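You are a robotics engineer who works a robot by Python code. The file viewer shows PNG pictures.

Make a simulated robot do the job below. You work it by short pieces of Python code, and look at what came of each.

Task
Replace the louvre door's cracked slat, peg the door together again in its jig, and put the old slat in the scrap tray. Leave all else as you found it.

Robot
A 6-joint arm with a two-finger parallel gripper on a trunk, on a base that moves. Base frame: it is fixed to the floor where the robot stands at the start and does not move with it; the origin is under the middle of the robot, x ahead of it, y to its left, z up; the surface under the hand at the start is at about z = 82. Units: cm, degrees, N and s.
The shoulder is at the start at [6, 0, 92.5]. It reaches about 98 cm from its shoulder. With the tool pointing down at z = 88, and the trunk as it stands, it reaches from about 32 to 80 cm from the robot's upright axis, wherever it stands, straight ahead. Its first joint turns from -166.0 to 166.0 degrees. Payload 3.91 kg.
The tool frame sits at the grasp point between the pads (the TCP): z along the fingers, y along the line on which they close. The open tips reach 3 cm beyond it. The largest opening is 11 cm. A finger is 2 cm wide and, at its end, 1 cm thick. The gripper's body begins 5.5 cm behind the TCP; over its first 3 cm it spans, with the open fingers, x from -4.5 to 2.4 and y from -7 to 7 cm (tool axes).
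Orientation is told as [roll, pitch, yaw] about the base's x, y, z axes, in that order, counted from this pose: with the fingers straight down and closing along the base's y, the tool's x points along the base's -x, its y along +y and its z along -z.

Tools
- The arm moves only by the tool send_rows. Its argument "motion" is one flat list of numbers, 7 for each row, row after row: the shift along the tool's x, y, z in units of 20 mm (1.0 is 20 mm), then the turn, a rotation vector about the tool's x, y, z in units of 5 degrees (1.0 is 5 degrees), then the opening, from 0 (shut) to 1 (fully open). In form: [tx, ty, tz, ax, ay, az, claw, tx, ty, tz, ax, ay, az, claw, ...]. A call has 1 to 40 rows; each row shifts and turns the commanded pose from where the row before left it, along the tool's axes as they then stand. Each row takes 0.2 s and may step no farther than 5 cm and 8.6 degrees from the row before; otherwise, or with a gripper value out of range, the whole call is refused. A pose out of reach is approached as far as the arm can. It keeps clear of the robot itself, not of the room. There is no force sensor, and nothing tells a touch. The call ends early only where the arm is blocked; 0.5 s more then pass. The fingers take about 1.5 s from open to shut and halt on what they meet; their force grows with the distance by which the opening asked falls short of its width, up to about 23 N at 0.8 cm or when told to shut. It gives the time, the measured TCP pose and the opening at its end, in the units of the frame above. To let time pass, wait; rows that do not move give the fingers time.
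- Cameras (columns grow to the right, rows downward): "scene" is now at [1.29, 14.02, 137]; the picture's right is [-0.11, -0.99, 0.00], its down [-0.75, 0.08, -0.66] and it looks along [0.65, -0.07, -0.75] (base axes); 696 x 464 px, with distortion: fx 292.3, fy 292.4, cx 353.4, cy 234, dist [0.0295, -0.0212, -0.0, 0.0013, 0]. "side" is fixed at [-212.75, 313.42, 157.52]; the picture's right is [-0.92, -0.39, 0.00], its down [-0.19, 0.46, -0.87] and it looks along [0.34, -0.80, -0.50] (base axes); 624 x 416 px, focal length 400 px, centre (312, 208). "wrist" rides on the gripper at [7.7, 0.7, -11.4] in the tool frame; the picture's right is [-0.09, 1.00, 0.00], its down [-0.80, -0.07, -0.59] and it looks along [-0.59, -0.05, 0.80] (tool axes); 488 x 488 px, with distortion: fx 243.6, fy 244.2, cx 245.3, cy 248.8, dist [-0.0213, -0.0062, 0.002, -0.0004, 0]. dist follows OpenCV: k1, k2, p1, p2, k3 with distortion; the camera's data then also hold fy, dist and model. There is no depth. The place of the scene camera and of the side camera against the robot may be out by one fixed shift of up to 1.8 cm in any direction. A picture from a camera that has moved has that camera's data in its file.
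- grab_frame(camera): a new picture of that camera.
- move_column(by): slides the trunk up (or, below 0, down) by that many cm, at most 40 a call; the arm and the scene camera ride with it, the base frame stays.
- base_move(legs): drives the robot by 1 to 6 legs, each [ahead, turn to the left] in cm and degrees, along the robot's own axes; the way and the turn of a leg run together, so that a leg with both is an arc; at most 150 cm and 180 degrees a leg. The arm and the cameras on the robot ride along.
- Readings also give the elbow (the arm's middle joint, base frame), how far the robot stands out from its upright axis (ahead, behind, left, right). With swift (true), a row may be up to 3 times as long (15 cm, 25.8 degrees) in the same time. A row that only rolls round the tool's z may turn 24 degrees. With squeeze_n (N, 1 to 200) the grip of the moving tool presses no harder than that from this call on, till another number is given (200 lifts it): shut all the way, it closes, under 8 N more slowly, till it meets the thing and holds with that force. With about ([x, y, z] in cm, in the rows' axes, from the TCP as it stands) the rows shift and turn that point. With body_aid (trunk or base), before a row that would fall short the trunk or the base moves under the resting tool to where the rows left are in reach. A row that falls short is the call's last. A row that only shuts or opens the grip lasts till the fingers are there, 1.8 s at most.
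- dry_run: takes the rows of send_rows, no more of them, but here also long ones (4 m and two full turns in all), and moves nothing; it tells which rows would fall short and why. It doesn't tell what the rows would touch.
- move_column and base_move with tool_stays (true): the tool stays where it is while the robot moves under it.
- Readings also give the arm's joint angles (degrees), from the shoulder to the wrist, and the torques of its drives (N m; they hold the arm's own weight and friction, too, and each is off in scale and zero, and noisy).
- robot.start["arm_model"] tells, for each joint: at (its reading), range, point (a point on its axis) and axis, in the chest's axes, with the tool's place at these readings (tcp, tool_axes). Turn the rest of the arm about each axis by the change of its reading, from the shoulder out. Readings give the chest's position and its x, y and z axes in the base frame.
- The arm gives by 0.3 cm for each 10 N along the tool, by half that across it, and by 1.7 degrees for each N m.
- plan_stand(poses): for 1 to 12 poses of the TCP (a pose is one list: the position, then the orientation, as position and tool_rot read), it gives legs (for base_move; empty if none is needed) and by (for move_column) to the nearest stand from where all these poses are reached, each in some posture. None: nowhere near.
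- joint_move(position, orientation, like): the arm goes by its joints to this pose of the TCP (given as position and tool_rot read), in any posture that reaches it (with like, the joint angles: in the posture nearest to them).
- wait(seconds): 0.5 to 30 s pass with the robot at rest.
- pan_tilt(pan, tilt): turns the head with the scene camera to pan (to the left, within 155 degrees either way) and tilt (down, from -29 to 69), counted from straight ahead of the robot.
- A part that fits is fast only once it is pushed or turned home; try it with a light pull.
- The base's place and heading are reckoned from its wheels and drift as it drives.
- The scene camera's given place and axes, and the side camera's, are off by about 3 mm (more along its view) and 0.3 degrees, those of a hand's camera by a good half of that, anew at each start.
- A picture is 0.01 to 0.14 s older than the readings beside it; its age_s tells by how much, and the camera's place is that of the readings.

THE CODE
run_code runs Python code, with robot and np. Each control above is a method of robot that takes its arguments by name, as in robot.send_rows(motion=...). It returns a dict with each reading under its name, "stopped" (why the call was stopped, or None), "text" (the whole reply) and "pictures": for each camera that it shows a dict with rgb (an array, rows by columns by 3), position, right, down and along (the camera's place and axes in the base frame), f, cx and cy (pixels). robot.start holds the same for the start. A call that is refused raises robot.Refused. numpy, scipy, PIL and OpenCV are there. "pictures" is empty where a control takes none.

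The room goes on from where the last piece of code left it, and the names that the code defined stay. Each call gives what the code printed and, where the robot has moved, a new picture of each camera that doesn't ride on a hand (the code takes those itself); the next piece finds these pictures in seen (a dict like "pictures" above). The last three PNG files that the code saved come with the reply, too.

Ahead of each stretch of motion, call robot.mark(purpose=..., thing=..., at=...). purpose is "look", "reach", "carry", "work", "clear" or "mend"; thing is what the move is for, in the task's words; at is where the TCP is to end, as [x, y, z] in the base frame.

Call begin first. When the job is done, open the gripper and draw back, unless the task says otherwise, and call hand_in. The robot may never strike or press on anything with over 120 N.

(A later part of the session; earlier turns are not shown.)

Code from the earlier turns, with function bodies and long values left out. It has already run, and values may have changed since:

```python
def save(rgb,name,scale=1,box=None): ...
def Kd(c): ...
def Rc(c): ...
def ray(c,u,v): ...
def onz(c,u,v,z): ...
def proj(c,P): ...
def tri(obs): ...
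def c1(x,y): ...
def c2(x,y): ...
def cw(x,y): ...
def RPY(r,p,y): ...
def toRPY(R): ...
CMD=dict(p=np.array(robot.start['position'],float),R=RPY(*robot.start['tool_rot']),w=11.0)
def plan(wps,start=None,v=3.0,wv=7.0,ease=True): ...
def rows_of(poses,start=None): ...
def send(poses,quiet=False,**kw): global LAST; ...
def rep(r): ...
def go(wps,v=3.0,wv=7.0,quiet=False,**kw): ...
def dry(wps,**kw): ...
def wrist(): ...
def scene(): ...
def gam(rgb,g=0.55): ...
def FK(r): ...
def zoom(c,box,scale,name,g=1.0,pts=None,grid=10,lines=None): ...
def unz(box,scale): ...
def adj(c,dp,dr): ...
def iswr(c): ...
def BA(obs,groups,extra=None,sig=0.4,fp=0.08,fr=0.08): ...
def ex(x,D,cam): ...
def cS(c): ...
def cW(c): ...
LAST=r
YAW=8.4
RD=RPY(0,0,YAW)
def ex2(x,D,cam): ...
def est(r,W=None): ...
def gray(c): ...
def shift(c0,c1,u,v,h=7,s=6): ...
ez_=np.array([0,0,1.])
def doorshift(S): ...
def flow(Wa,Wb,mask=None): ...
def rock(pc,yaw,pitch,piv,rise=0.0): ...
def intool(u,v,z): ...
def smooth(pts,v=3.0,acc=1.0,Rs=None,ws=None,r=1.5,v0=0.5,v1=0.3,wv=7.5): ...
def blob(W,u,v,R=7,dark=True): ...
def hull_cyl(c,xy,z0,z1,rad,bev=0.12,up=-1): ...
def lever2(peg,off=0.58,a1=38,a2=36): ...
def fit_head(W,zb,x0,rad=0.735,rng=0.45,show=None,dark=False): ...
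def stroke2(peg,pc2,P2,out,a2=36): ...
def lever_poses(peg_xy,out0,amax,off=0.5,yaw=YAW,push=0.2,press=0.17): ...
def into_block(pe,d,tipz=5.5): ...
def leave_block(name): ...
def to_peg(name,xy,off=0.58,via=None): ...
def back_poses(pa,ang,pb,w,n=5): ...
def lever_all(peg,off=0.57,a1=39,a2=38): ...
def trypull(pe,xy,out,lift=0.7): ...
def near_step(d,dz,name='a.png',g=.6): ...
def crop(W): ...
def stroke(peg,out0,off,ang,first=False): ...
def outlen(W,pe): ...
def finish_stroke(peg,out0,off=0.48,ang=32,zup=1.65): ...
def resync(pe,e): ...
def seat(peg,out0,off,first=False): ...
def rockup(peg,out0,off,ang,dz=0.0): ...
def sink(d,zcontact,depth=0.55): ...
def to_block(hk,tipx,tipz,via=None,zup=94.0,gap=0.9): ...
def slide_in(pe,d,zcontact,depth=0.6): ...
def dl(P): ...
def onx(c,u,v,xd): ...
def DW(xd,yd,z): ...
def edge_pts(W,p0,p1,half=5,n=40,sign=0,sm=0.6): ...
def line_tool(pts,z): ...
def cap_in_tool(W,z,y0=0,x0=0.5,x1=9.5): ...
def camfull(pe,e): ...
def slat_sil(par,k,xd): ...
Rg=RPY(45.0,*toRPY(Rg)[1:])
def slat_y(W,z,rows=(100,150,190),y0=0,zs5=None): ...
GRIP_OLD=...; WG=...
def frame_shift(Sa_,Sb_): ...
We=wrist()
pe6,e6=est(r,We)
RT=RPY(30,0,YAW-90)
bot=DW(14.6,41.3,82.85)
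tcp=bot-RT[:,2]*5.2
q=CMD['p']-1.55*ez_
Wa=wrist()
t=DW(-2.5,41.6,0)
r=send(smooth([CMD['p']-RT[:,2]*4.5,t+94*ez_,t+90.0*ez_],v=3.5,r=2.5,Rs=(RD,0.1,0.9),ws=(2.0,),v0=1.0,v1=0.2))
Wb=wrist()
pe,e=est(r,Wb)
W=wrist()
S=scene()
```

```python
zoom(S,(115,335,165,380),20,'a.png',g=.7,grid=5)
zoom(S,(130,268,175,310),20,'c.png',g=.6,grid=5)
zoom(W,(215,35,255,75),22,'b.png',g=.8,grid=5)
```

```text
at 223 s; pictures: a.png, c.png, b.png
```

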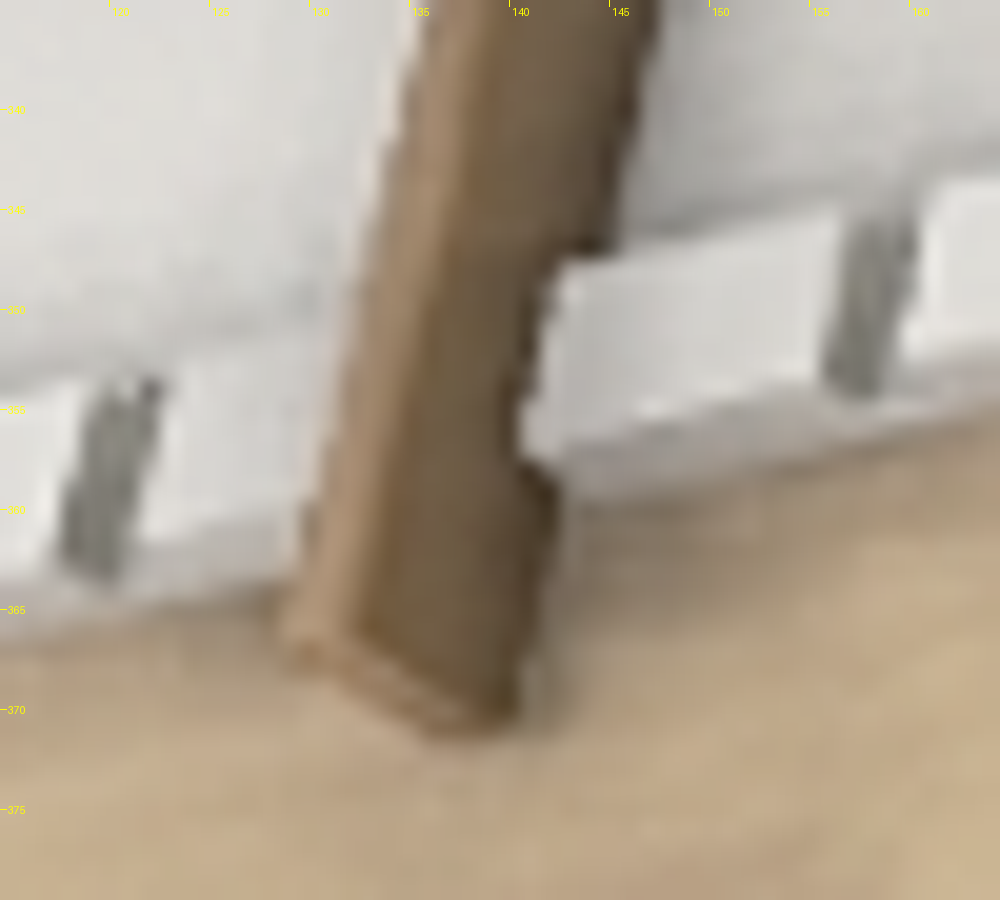

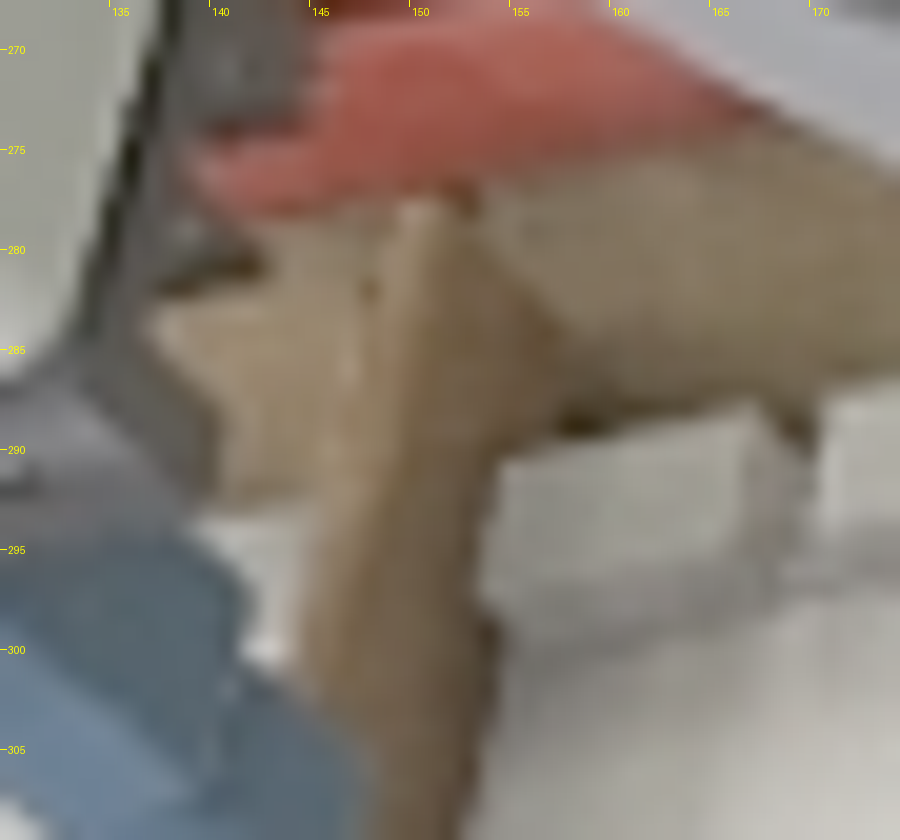

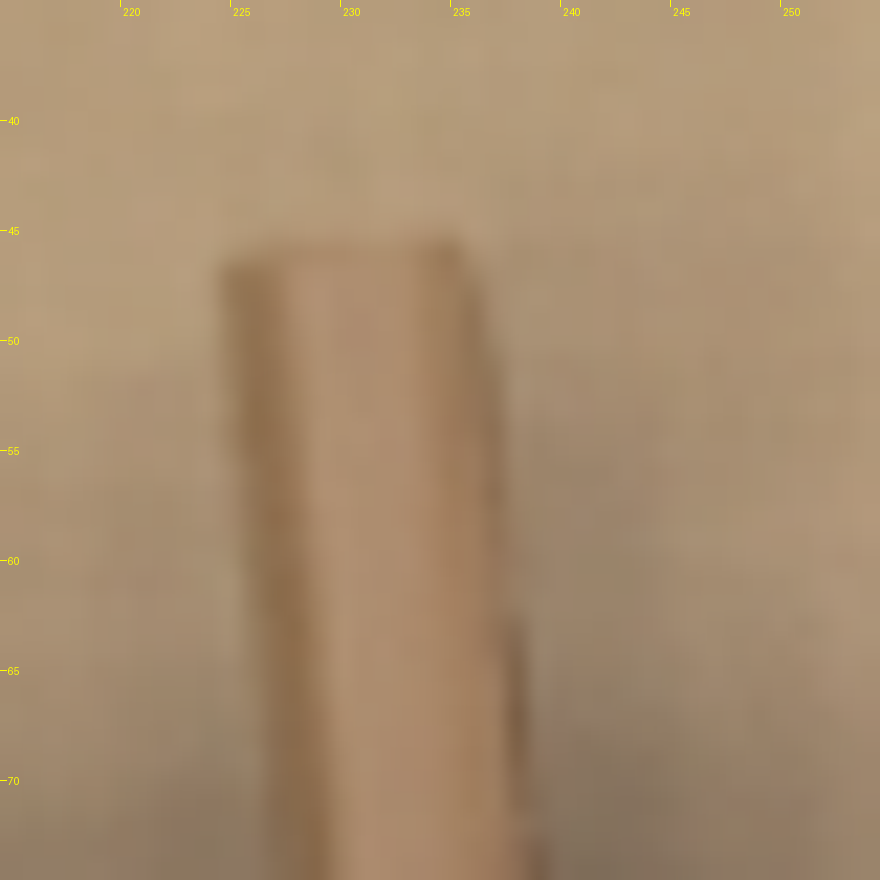

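```python
pe,e=est(LAST,W)
cw=camfull(pe,e)
P,res=tri([(cS(S),130.3,366.6),(cw,230.5,45.6)]); print(P,res,dl(P), 'tool',RPY(*e).T@(P-pe))
for z in (85.0,85.15,85.3):
    a=onz(cS(S),130.3,366.6,z); b=onz(cS(S),150.7,277.5,z); print(z,a,b,np.linalg.norm(a-b),dl(a),dl(b), onz(cw,230.5,45.6,z))
print('bottom',onz(cS(S),138.3,371,82.35))
slat_y(W,4.9,rows=(60,100,150,190,230,265))
zoom(WG,(205,20,275,90),12,'a.png',g=.7,grid=5)
zoom(We,(205,20,275,90),12,'b.png',g=.7,grid=5)
save(gam(We['rgb'],.7),'c.png',2)
```

```text
est [41.61 51.17 90.01] [41.67 51.17 90.09] [41.73 51.14 90.  ] | [0.2 0.1 8.3] [0.28 0.23 8.4 ] [0.29 0.26 8.26]
[32.84 49.88 85.37] [array([-0.1,  0.1]), array([-0. ,  0.1])] [-11.55  41.66  85.37] tool [ 8.9  -0.01  4.7 ]
85.0 [32.98 50.13 85.  ] [50.86 52.65 85.  ] 18.052018725986027 [-11.37  41.89  85.  ] [ 6.68 41.77 85.  ] [32.81 49.86 85.  ]
85.15 [32.93 50.02 85.15] [50.75 52.54 85.15] 17.99985990139357 [-11.44  41.79  85.15] [ 6.56 41.68 85.15] [32.82 49.87 85.15]
85.3 [32.87 49.92 85.3 ] [50.64 52.43 85.3 ] 17.947701076801113 [-11.51  41.7   85.3 ] [ 6.44 41.59 85.3 ] [32.83 49.88 85.3 ]
bottom [33.07 50.26 82.35]
60 228.5 236.5 218.5 [ 8.33 -0.2 ] 0.23 slat5 face -0.79
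100 232.5 240.5 221.5 [ 6.46 -0.2 ] 0.25 slat5 face -0.91
150 237.5 243.5 221.5 [ 3.68 -0.21] 0.17 slat5 face -1.32
190 241.5 246.5 225.5 [ 0.96 -0.22] 0.13 slat5 face -1.44
230 245.5 254.5 225.5 [-2.35 -0.23] 0.47 slat5 face -1.91
265 246.5 254.5 234.5 [-5.91 -0.46] 0.23 slat5 face -1.6
at 223 s; pictures: a.png, b.png, c.png
```

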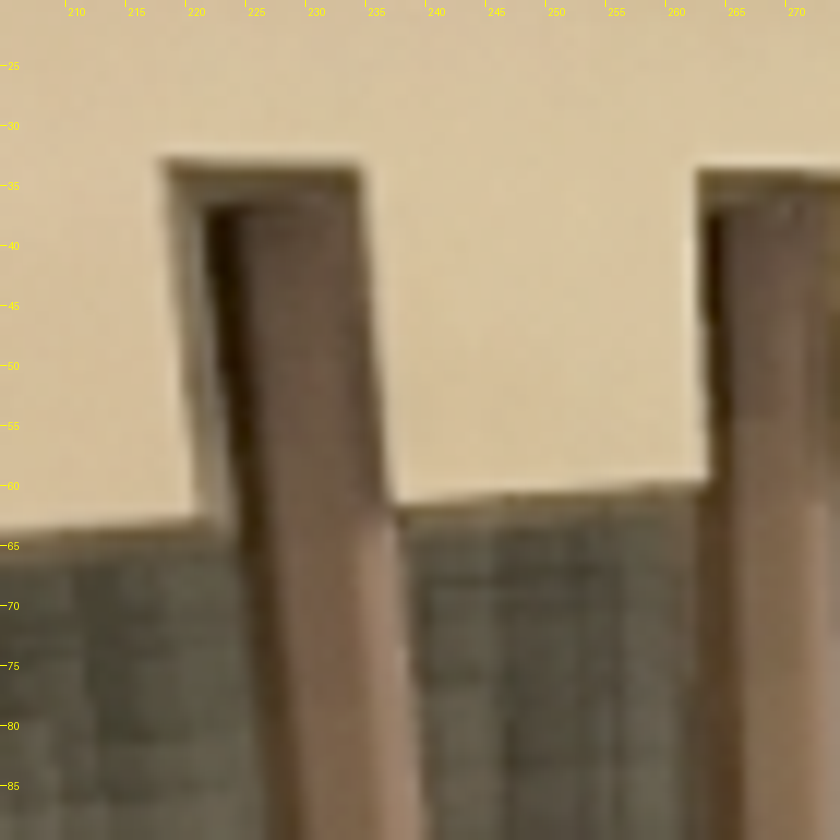

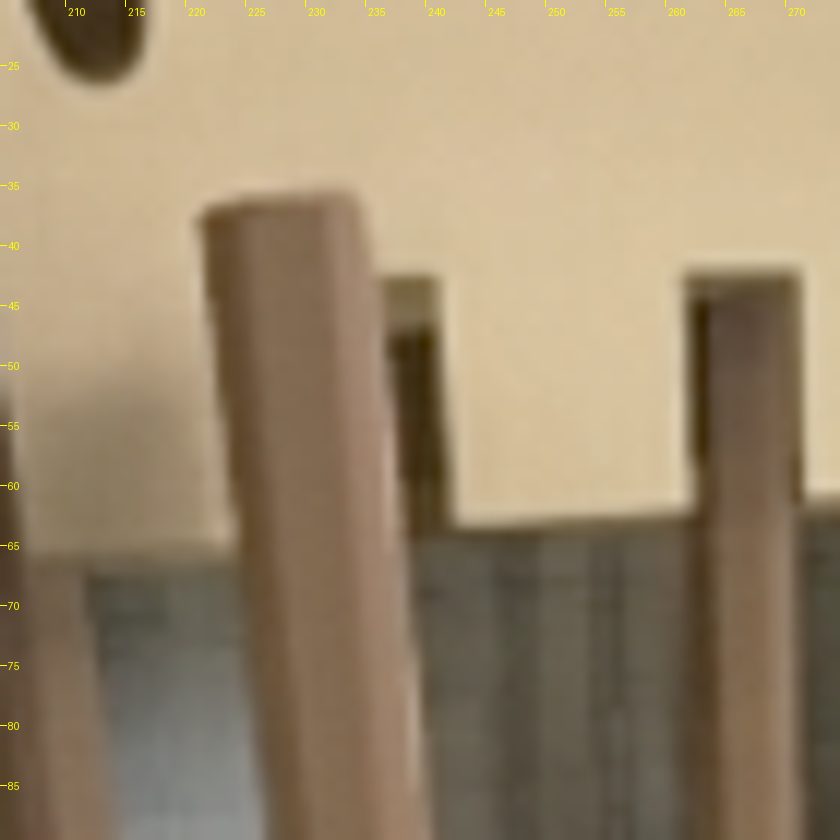

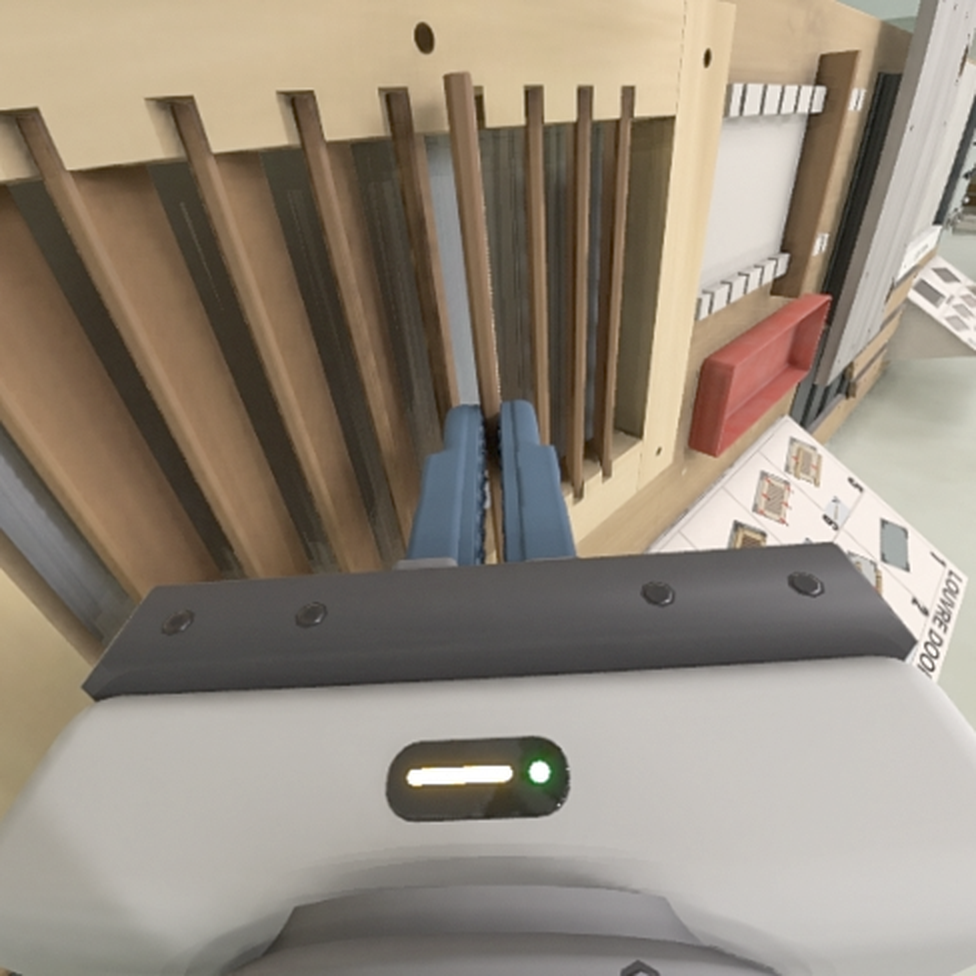

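```python
print(intool(228.3,35.8,2.35), intool(230.5,45.6,4.7))
resync(pe,e)
tg=pe.copy(); tg[2]=87.6
Rn=RPY(0,0.1,8.2)
robot.mark(purpose='reach',thing='new slat',at=[float(v) for v in tg])
ps=smooth([tg],v=1.2,Rs=(Rn,),ws=(1.4,0,1),v0=.4,v1=.25)
r=send(ps+[(tg,Rn,0)])
W=wrist(); pe,e=est(r,W); Wg=W
print(intool(228.3,35.8,2.35))
zoom(W,(205,20,275,90),12,'a.png',g=.7,grid=5)
zoom(W,(205,170,285,290),8,'b.png',g=.7,grid=5)
zoom(We,(205,170,285,290),8,'c.png',g=.7,grid=5)
```

```text
[9.08 0.04 2.35] [ 8.91 -0.01  4.7 ]
t 224.3 pos [41.65, 51.27, 87.55] err [-0.02  0.11 -0.05] rot [-0.4, -0.2, 8.0] cmd [0.  0.1 8.2] w 0.54 tq [-0.18, -15.82, -0.3, -9.79, 0.07, -0.16, 0.03]
  est [41.65 51.27 87.55] [41.64 51.21 87.54] [41.79 51.22 87.42] | [-0.4 -0.2  8. ] [-0.43 -0.13  7.92] [-0.31 -0.13  7.91]
[9.08 0.04 2.35]
at 224 s; pictures: scene, side, a.png, b.png, c.png
```

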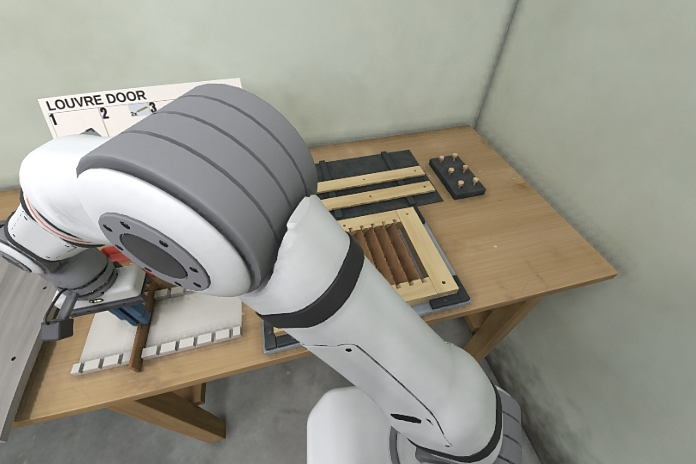

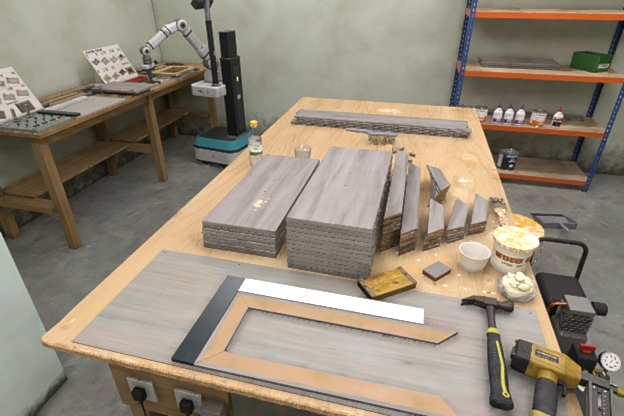

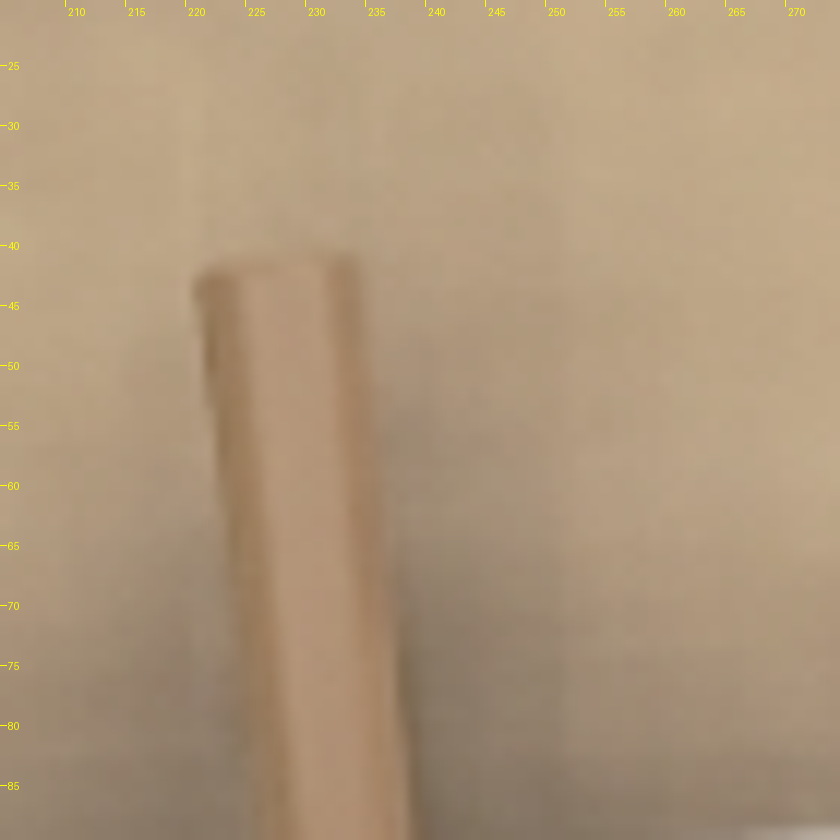

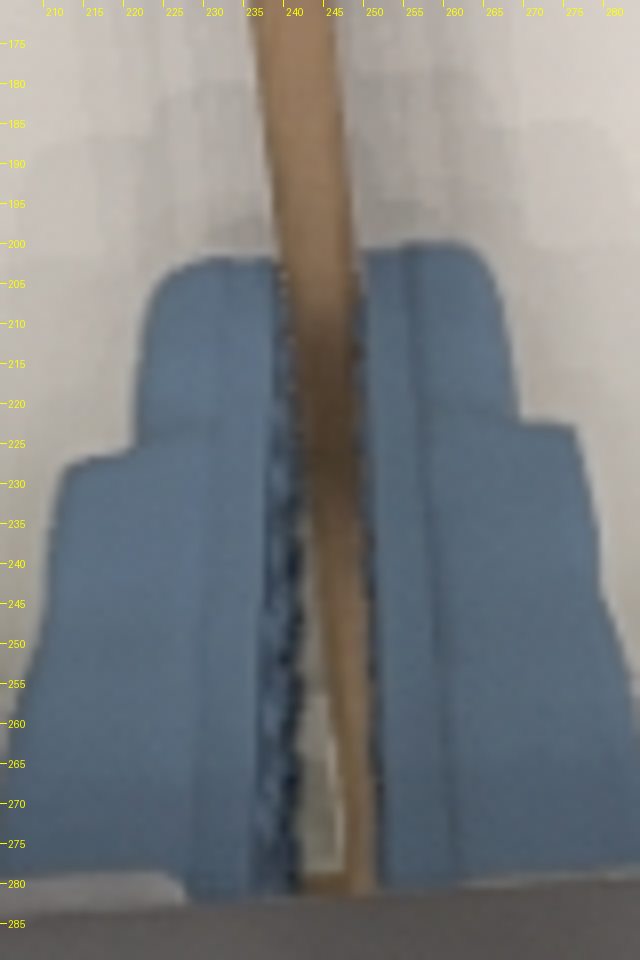

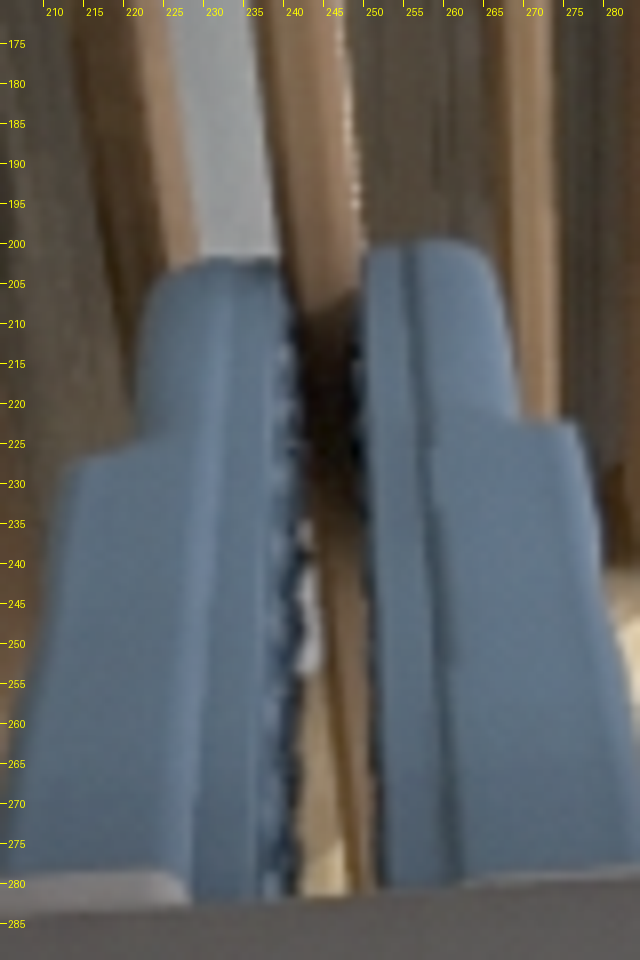

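```python
print(intool(228.0,41.2,2.3), pe6, e6, GRIP_OLD)
resync(pe,e)
Rt=RPY(44.8,0.15,8.3); zt=Rt[:,2]; xt=Rt[:,0]
hov=pe6+0.27*xt
robot.mark(purpose='carry',thing='new slat',at=[float(v) for v in GRIP_OLD[0]+0.27*xt])
p0=CMD['p'].copy()
ps=smooth([p0+5.8*ez_,hov-4.2*zt,hov],v=4.0,r=2.0,Rs=(Rt,0.14,0.8),v0=.4,v1=.15)
print(len(ps)); 
for q,R,w in ps: print(q.round(1),toRPY(R).round(0),(q+R@[0,0,5.15])[2].round(2))
```

```text
[8.9  0.01 2.3 ] [50.91  7.06 90.44] [44.73  0.13  8.31] (array([50.37, 10.42, 87.34]), array([44.72,  0.21,  8.32]))
18
[41.7 51.2 88.4] [-0. -0.  8.] 83.21
[41.7 51.2 90.2] [-0. -0.  8.] 85.0
[41.8 50.8 92.8] [-0. -0.  8.] 87.62
[42.5 47.3 93.3] [ 1. -0.  8.] 88.16
[43.2 43.5 93.3] [ 6. -0.  8.] 88.2
[44.  39.7 93.3] [11. -0.  8.] 88.27
[44.7 35.9 93.3] [15. -0.  8.] 88.37
[45.5 32.2 93.4] [20.  0.  8.] 88.51
[46.2 28.4 93.4] [25.  0.  8.] 88.69
[47.  24.6 93.4] [30.  0.  8.] 88.89
[47.8 20.8 93.4] [34.  0.  8.] 89.13
[48.5 17.  93.4] [39.  0.  8.] 89.39
[49.3 13.2 93.4] [44.  0.  8.] 89.68
[50.   9.4 93.4] [45.  0.  8.] 89.75
[50.7  6.  93.4] [45.  0.  8.] 89.76
[50.9  5.5 92. ] [45.  0.  8.] 88.32
[50.7  6.6 90.9] [45.  0.  8.] 87.22
[50.6  7.  90.4] [45.  0.  8.] 86.79
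at 224 s; pictures: none, as the robot has not moved
```

```python
hov=pe6+0.18*xt
ps=smooth([p0+5.8*ez_,hov-4.2*zt,hov],v=4.0,r=2.0,Rs=(Rt,0.14,0.8),v0=.4,v1=.15)
r=send(ps)
W=wrist(); pe,e=est(r,W); Wh=W
zoom(W,(205,20,275,90),12,'a.png',g=.7,grid=5)
save(gam(W['rgb'],.7),'b.png',2)
```

```text
t 228.4 pos [50.83, 7.31, 90.39] err [ 0.09  0.28 -0.05] rot [44.9, 0.0, 8.3] cmd [44.8   0.15  8.3 ] w 0.53 tq [-0.04, -9.0, -0.39, -6.67, 0.78, 0.34, 0.06]
  est [50.83  7.31 90.39] [50.91  7.19 90.38] [50.82  7.07 90.37] | [44.9  0.   8.3] [44.83  0.11  8.41] [44.96  0.17  8.35]
at 228 s; pictures: scene, side, a.png, b.png
```

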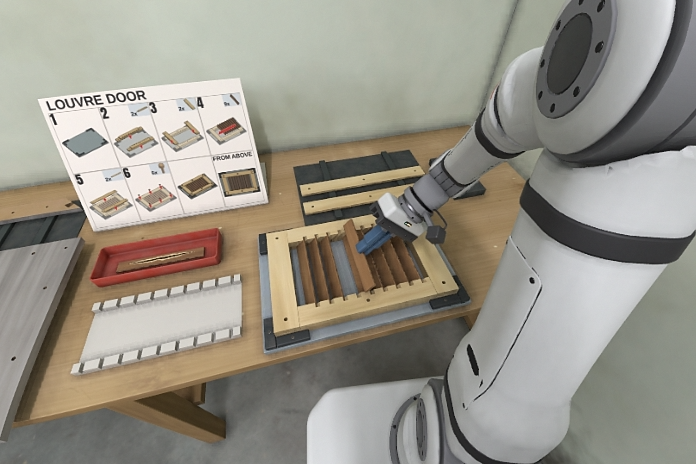

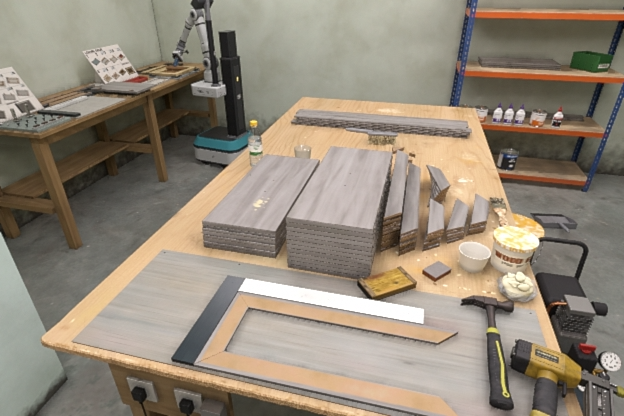

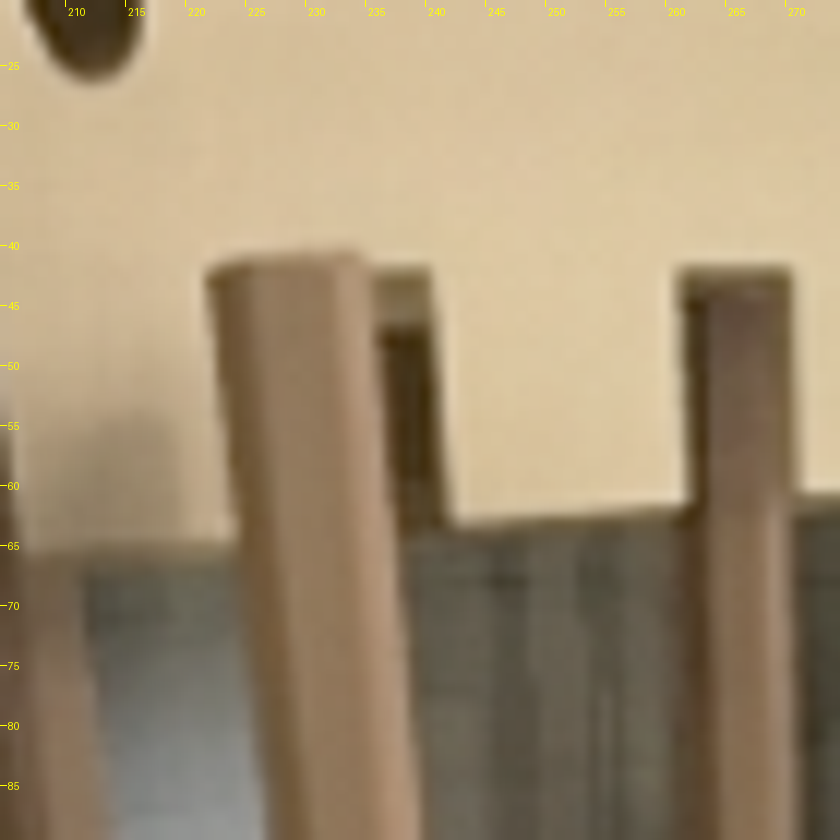

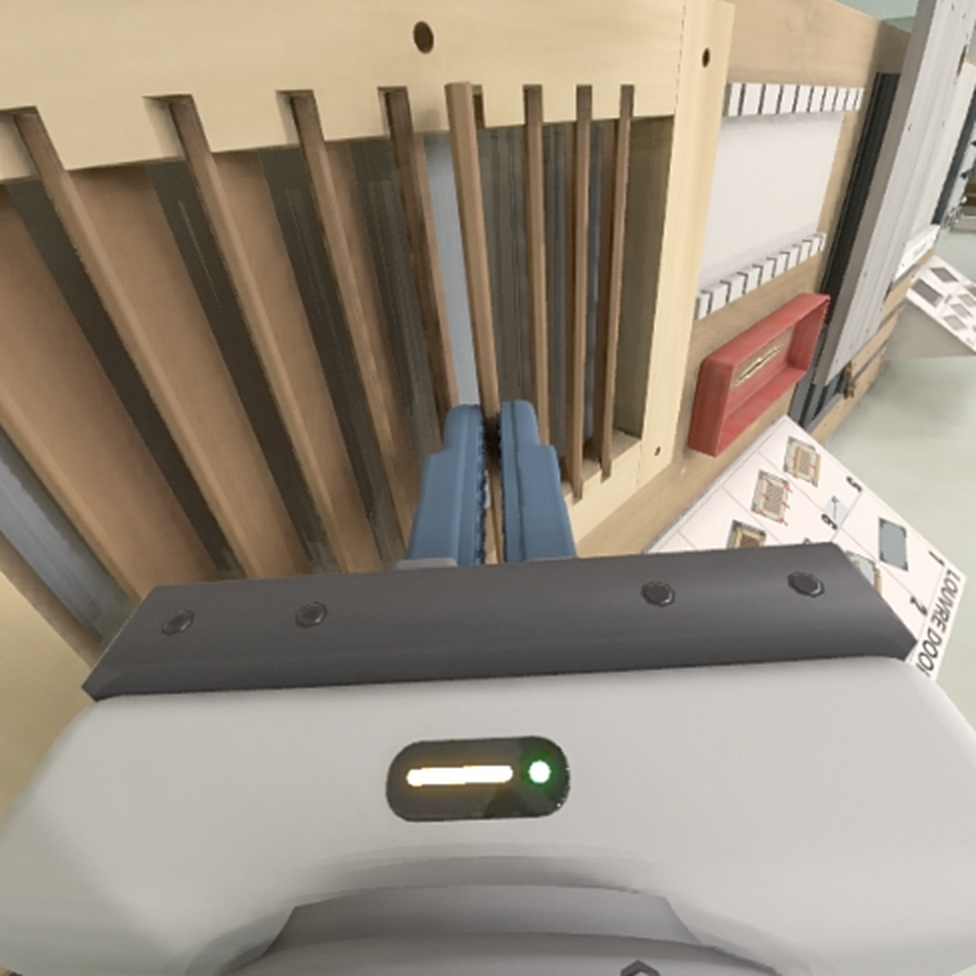

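```python
def corner_meas(W,pe,e):
    c=camfull(pe,e); R=RPY(*e)
    return c,R
for nm,Wx,(p_,e_),pts in (('new',Wh,(pe,e),[(240.4,41.8),(242.2,63.4),(260.9,41.7),(270.4,41.8)]),('We',We,(pe6,e6),[(241,42.4),(242.5,63.6),(261.5,42.1),(271.2,42.0)]),('WG',WG,GRIP_OLD,[(234.6,33.3),(237.3,61.7),(218,32.7),(221,63)])):
    c=camfull(p_,e_); R=RPY(*e_)
    for u,v in pts:
        P=onz(c,u,v,85.92); print(nm,(u,v),'door',dl(P).round(2),'tool',(R.T@(P-p_)).round(2))
print('slat end new',intool(221.8,42,2.4),intool(235.2,40.6,2.4),' old',intool(221.3,37.2,2.45),intool(234.5,35.6,2.45))
for (u,v) in [(240,42),(267,42),(200,45),(150,46),(90,49),(212,19),(353,29),(328,226),(286,246),(303,236),(318,218)]:
    print((u,v),shift(We,Wh,u,v,h=5,s=3))
S=scene(); zoom(S,(335,205,395,310),10,'a.png',g=.8,grid=10)
```

```text
new (240.4, 41.8) door [-9.15  1.95 85.92] tool [9.18 0.49 6.8 ]
new (242.2, 63.4) door [-8.12  1.96 85.92] tool [8.15 0.49 6.81]
new (260.9, 41.7) door [-9.14  3.7  85.92] tool [9.18 1.73 8.04]
new (270.4, 41.8) door [-9.13  4.6  85.92] tool [9.17 2.36 8.67]
We (241, 42.4) door [-9.08  1.91 85.92] tool [9.16 0.52 6.91]
We (242.5, 63.6) door [-8.07  1.89 85.92] tool [8.14 0.51 6.89]
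We (261.5, 42.1) door [-9.08  3.67 85.92] tool [9.16 1.77 8.14]
We (271.2, 42.0) door [-9.08  4.59 85.92] tool [9.16 2.42 8.79]
WG (234.6, 33.3) door [-9.12  1.96 85.92] tool [9.15 0.32 2.36]
WG (237.3, 61.7) door [-8.12  1.97 85.92] tool [8.14 0.32 2.37]
WG (218, 32.7) door [-9.14  1.04 85.92] tool [ 9.16 -0.34  1.72]
WG (221, 63) door [-8.12  1.01 85.92] tool [ 8.14 -0.36  1.69]
slat end new [ 8.9  -0.27  2.4 ] [8.9  0.31 2.4 ]  old [ 9.07 -0.27  2.45] [9.08 0.3  2.45]
(240, 42) (array([-0.5, -0.5]), 0.98)
(267, 42) (array([-0.5 , -0.25]), 0.99)
(200, 45) (array([-0.5 , -0.38]), 0.99)
(150, 46) (array([-0.5 , -0.38]), 0.99)
(90, 49) (array([-0.75, -0.75]), 1.0)
(212, 19) (array([-0.25, -0.12]), 0.98)
(353, 29) (array([-0.62, -0.12]), 0.99)
(328, 226) (array([-0.5 , -0.12]), 0.98)
(286, 246) (array([-0.5,  0. ]), 0.95)
(303, 236) (array([-0.38,  0.  ]), 0.99)
(318, 218) (array([-0.5 , -0.12]), 0.99)
at 228 s; pictures: a.png
```

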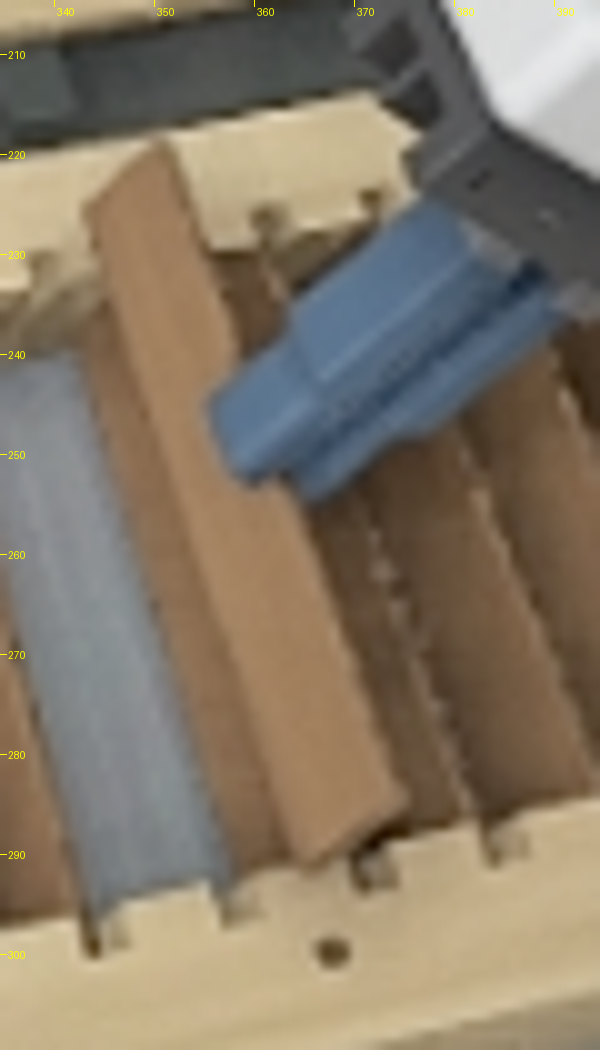

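```python
R=CMD['R']; q=CMD['p']+R@[0.13,0.11,0]
r=send([(q+R@[0,0,.35],R,0),(q+R@[0,0,.7],R,0)])
W=wrist(); pe,e=est(r,W)
zoom(W,(205,20,275,90),12,'a.png',g=.7,grid=5)
def slotmeas(W,pe,e,row0=None):
    g=np.asarray(W['rgb']).astype(np.float32).sum(2)
    c=camfull(pe,e); R=RPY(*e)
    # right wall of slot 4 and both walls and the end of slot 3
    out=[]
    for yd,sg in ((1.95,1),(3.68,-1),(4.6,1)):
        a,b=proj(c,[DW(-8.95,yd,85.92),DW(-8.3,yd,85.92)])
        p=edge_pts(W,a,b,half=3,n=8,sign=sg*np.sign(b[1]-a[1])); P=np.mean([onz(c,*k,85.92) for k in p],0); out.append((R.T@(P-pe)).round(2))
    a,b=proj(c,[DW(-9.12,3.9,85.92),DW(-9.12,4.4,85.92)])
    p=edge_pts(W,a,b,half=3,n=6,sign=1); P=np.mean([onz(c,*k,85.92) for k in p],0); out.append((R.T@(P-pe)).round(2))
    return np.array(out)
print(slotmeas(W,pe,e)); print(slotmeas(WG,*GRIP_OLD)); print(slotmeas(We,pe6,e6))
```

```text
t 229.1 pos [50.63, 7.94, 90.01] err [ 0.11  0.36 -0.01] rot [45.0, 0.1, 8.3] cmd [44.8   0.15  8.3 ] w 0.53 tq [0.28, -9.06, -0.15, -6.76, 0.76, 0.38, 0.01]
  est [50.63  7.94 90.01] [50.6   7.89 89.97] [50.57  7.67 89.99] | [45.   0.1  8.3] [44.89  0.11  8.47] [44.89  0.2   8.34]
[[8.5  0.29 6.07]
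 [8.5  1.54 7.32]
 [8.5  2.19 7.97]
 [8.98 1.83 7.61]]
[[8.65 0.32 2.36]
 [8.65 1.57 3.61]
 [8.65 2.23 4.26]
 [9.15 1.87 3.9 ]]
[[8.7  0.51 6.89]
 [8.7  1.77 8.14]
 [8.71 2.42 8.79]
 [9.16 2.11 8.48]]
at 229 s; pictures: scene, side, a.png
```

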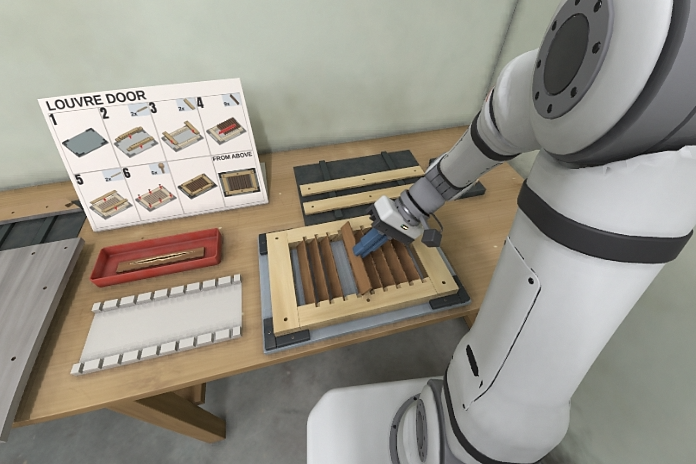

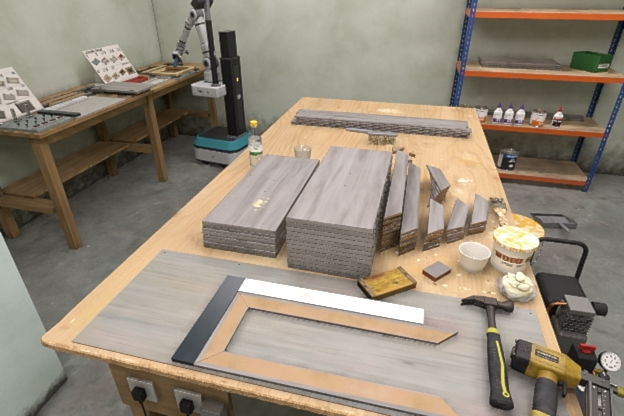

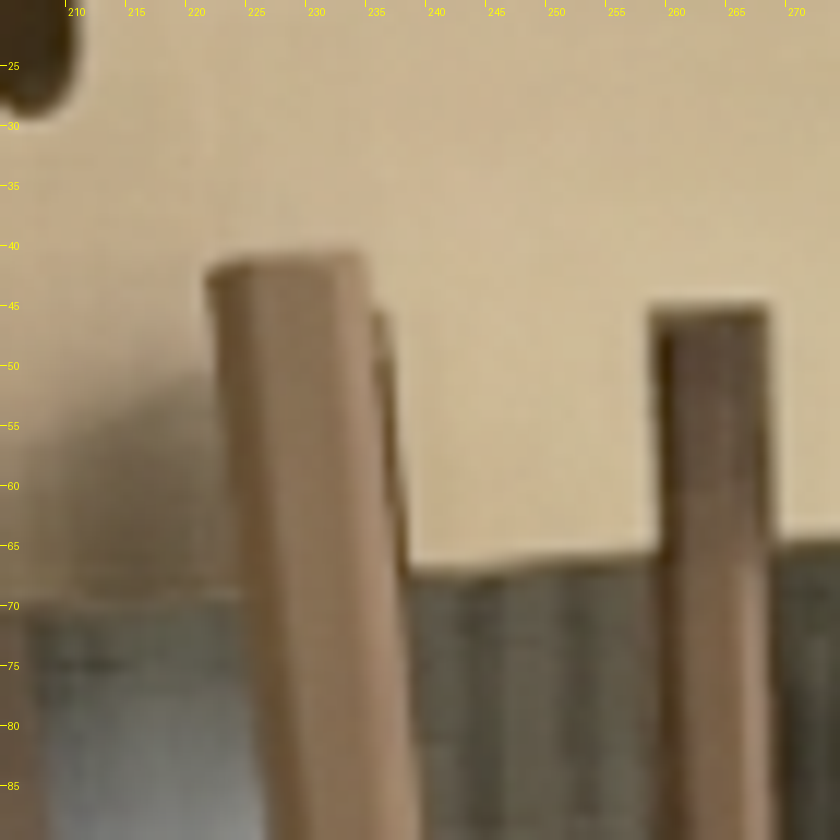

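```python
R=CMD['R']; q=CMD['p']+R@[-0.02,-0.02,0]
r=send([(q+R@[0,0,s_],R,0) for s_ in (0.35,0.75,1.2,1.7)])
W=wrist(); pe,e=est(r,W)
zoom(W,(205,20,275,90),12,'a.png',g=.7,grid=5)
print(slotmeas(W,pe,e))
S=scene(); zoom(S,(335,205,395,310),9,'b.png',g=.8,grid=10)
```

```text
t 230.3 pos [50.65, 8.83, 88.92] err [0.28 0.08 0.12] rot [45.1, 0.1, 8.3] cmd [44.8   0.15  8.3 ] w 0.53 tq [0.62, -8.51, -0.32, -5.65, 0.01, -0.01, 0.03]
  est [50.65  8.83 88.92] [50.54  8.79 88.84] [50.47  8.64 88.79] | [45.1  0.1  8.3] [45.05  0.05  8.35] [45.18  0.13  8.26]
[[8.6  0.41 4.58]
 [8.6  1.64 5.81]
 [8.6  2.29 6.47]
 [9.04 1.97 6.14]]
at 230 s; pictures: scene, side, a.png, b.png
```

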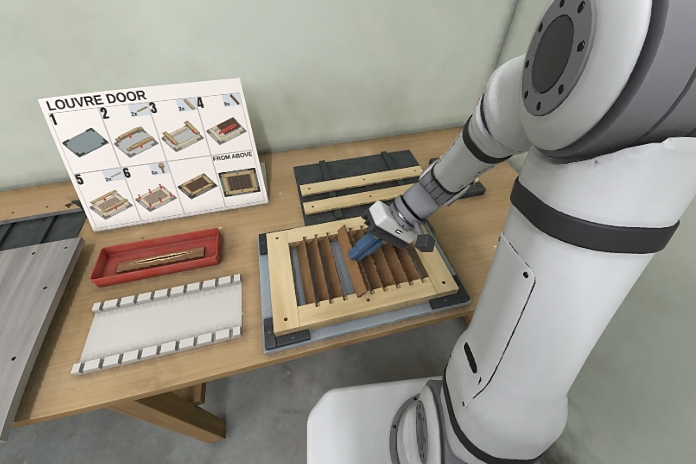

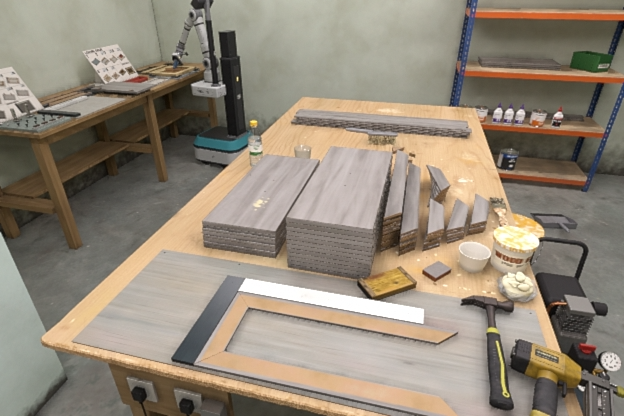

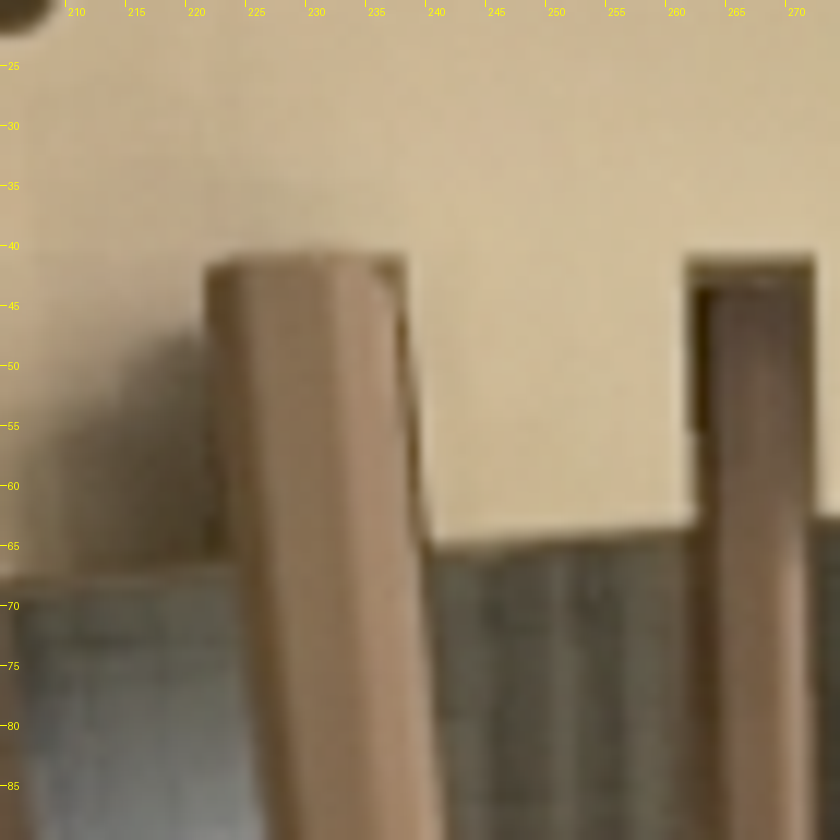

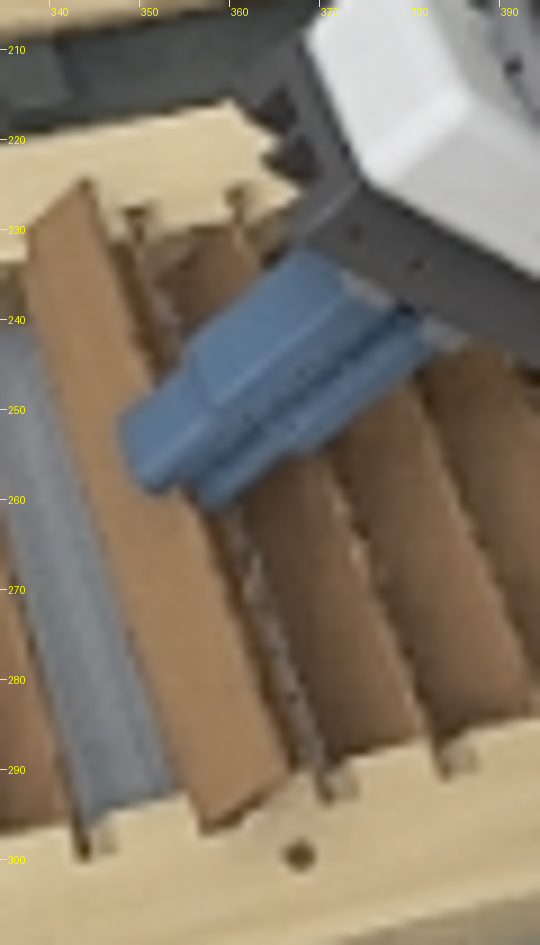

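```python
R=CMD['R']; q=CMD['p'].copy()
r=send([(q+R@[0.01,0.05*min(1,s_),s_],R,0) for s_ in (0.5,1.1,1.65,2.0,2.2)])
W=wrist(); pe,e=est(r,W)
zoom(W,(205,20,275,90),12,'a.png',g=.7,grid=5)
print(slotmeas(W,pe,e))
S=scene(); zoom(S,(320,205,395,310),9,'b.png',g=.8,grid=10)
```

```text
t 231.5 pos [50.26, 10.29, 87.32] err [ 0.13 -0.03  0.05] rot [45.0, -0.2, 8.0] cmd [44.8   0.15  8.3 ] w 0.53 tq [-0.52, -8.92, -0.33, -5.38, 0.38, 0.48, 0.02]
  est [50.26 10.29 87.32] [50.29 10.32 87.31] [50.24 10.23 87.26] | [45.  -0.2  8. ] [44.81 -0.17  8.15] [44.97 -0.13  8.11]
[[8.54 0.38 2.29]
 [8.55 1.62 3.53]
 [8.56 2.28 4.18]
 [9.02 1.99 3.89]]
at 232 s; pictures: scene, side, a.png, b.png
```

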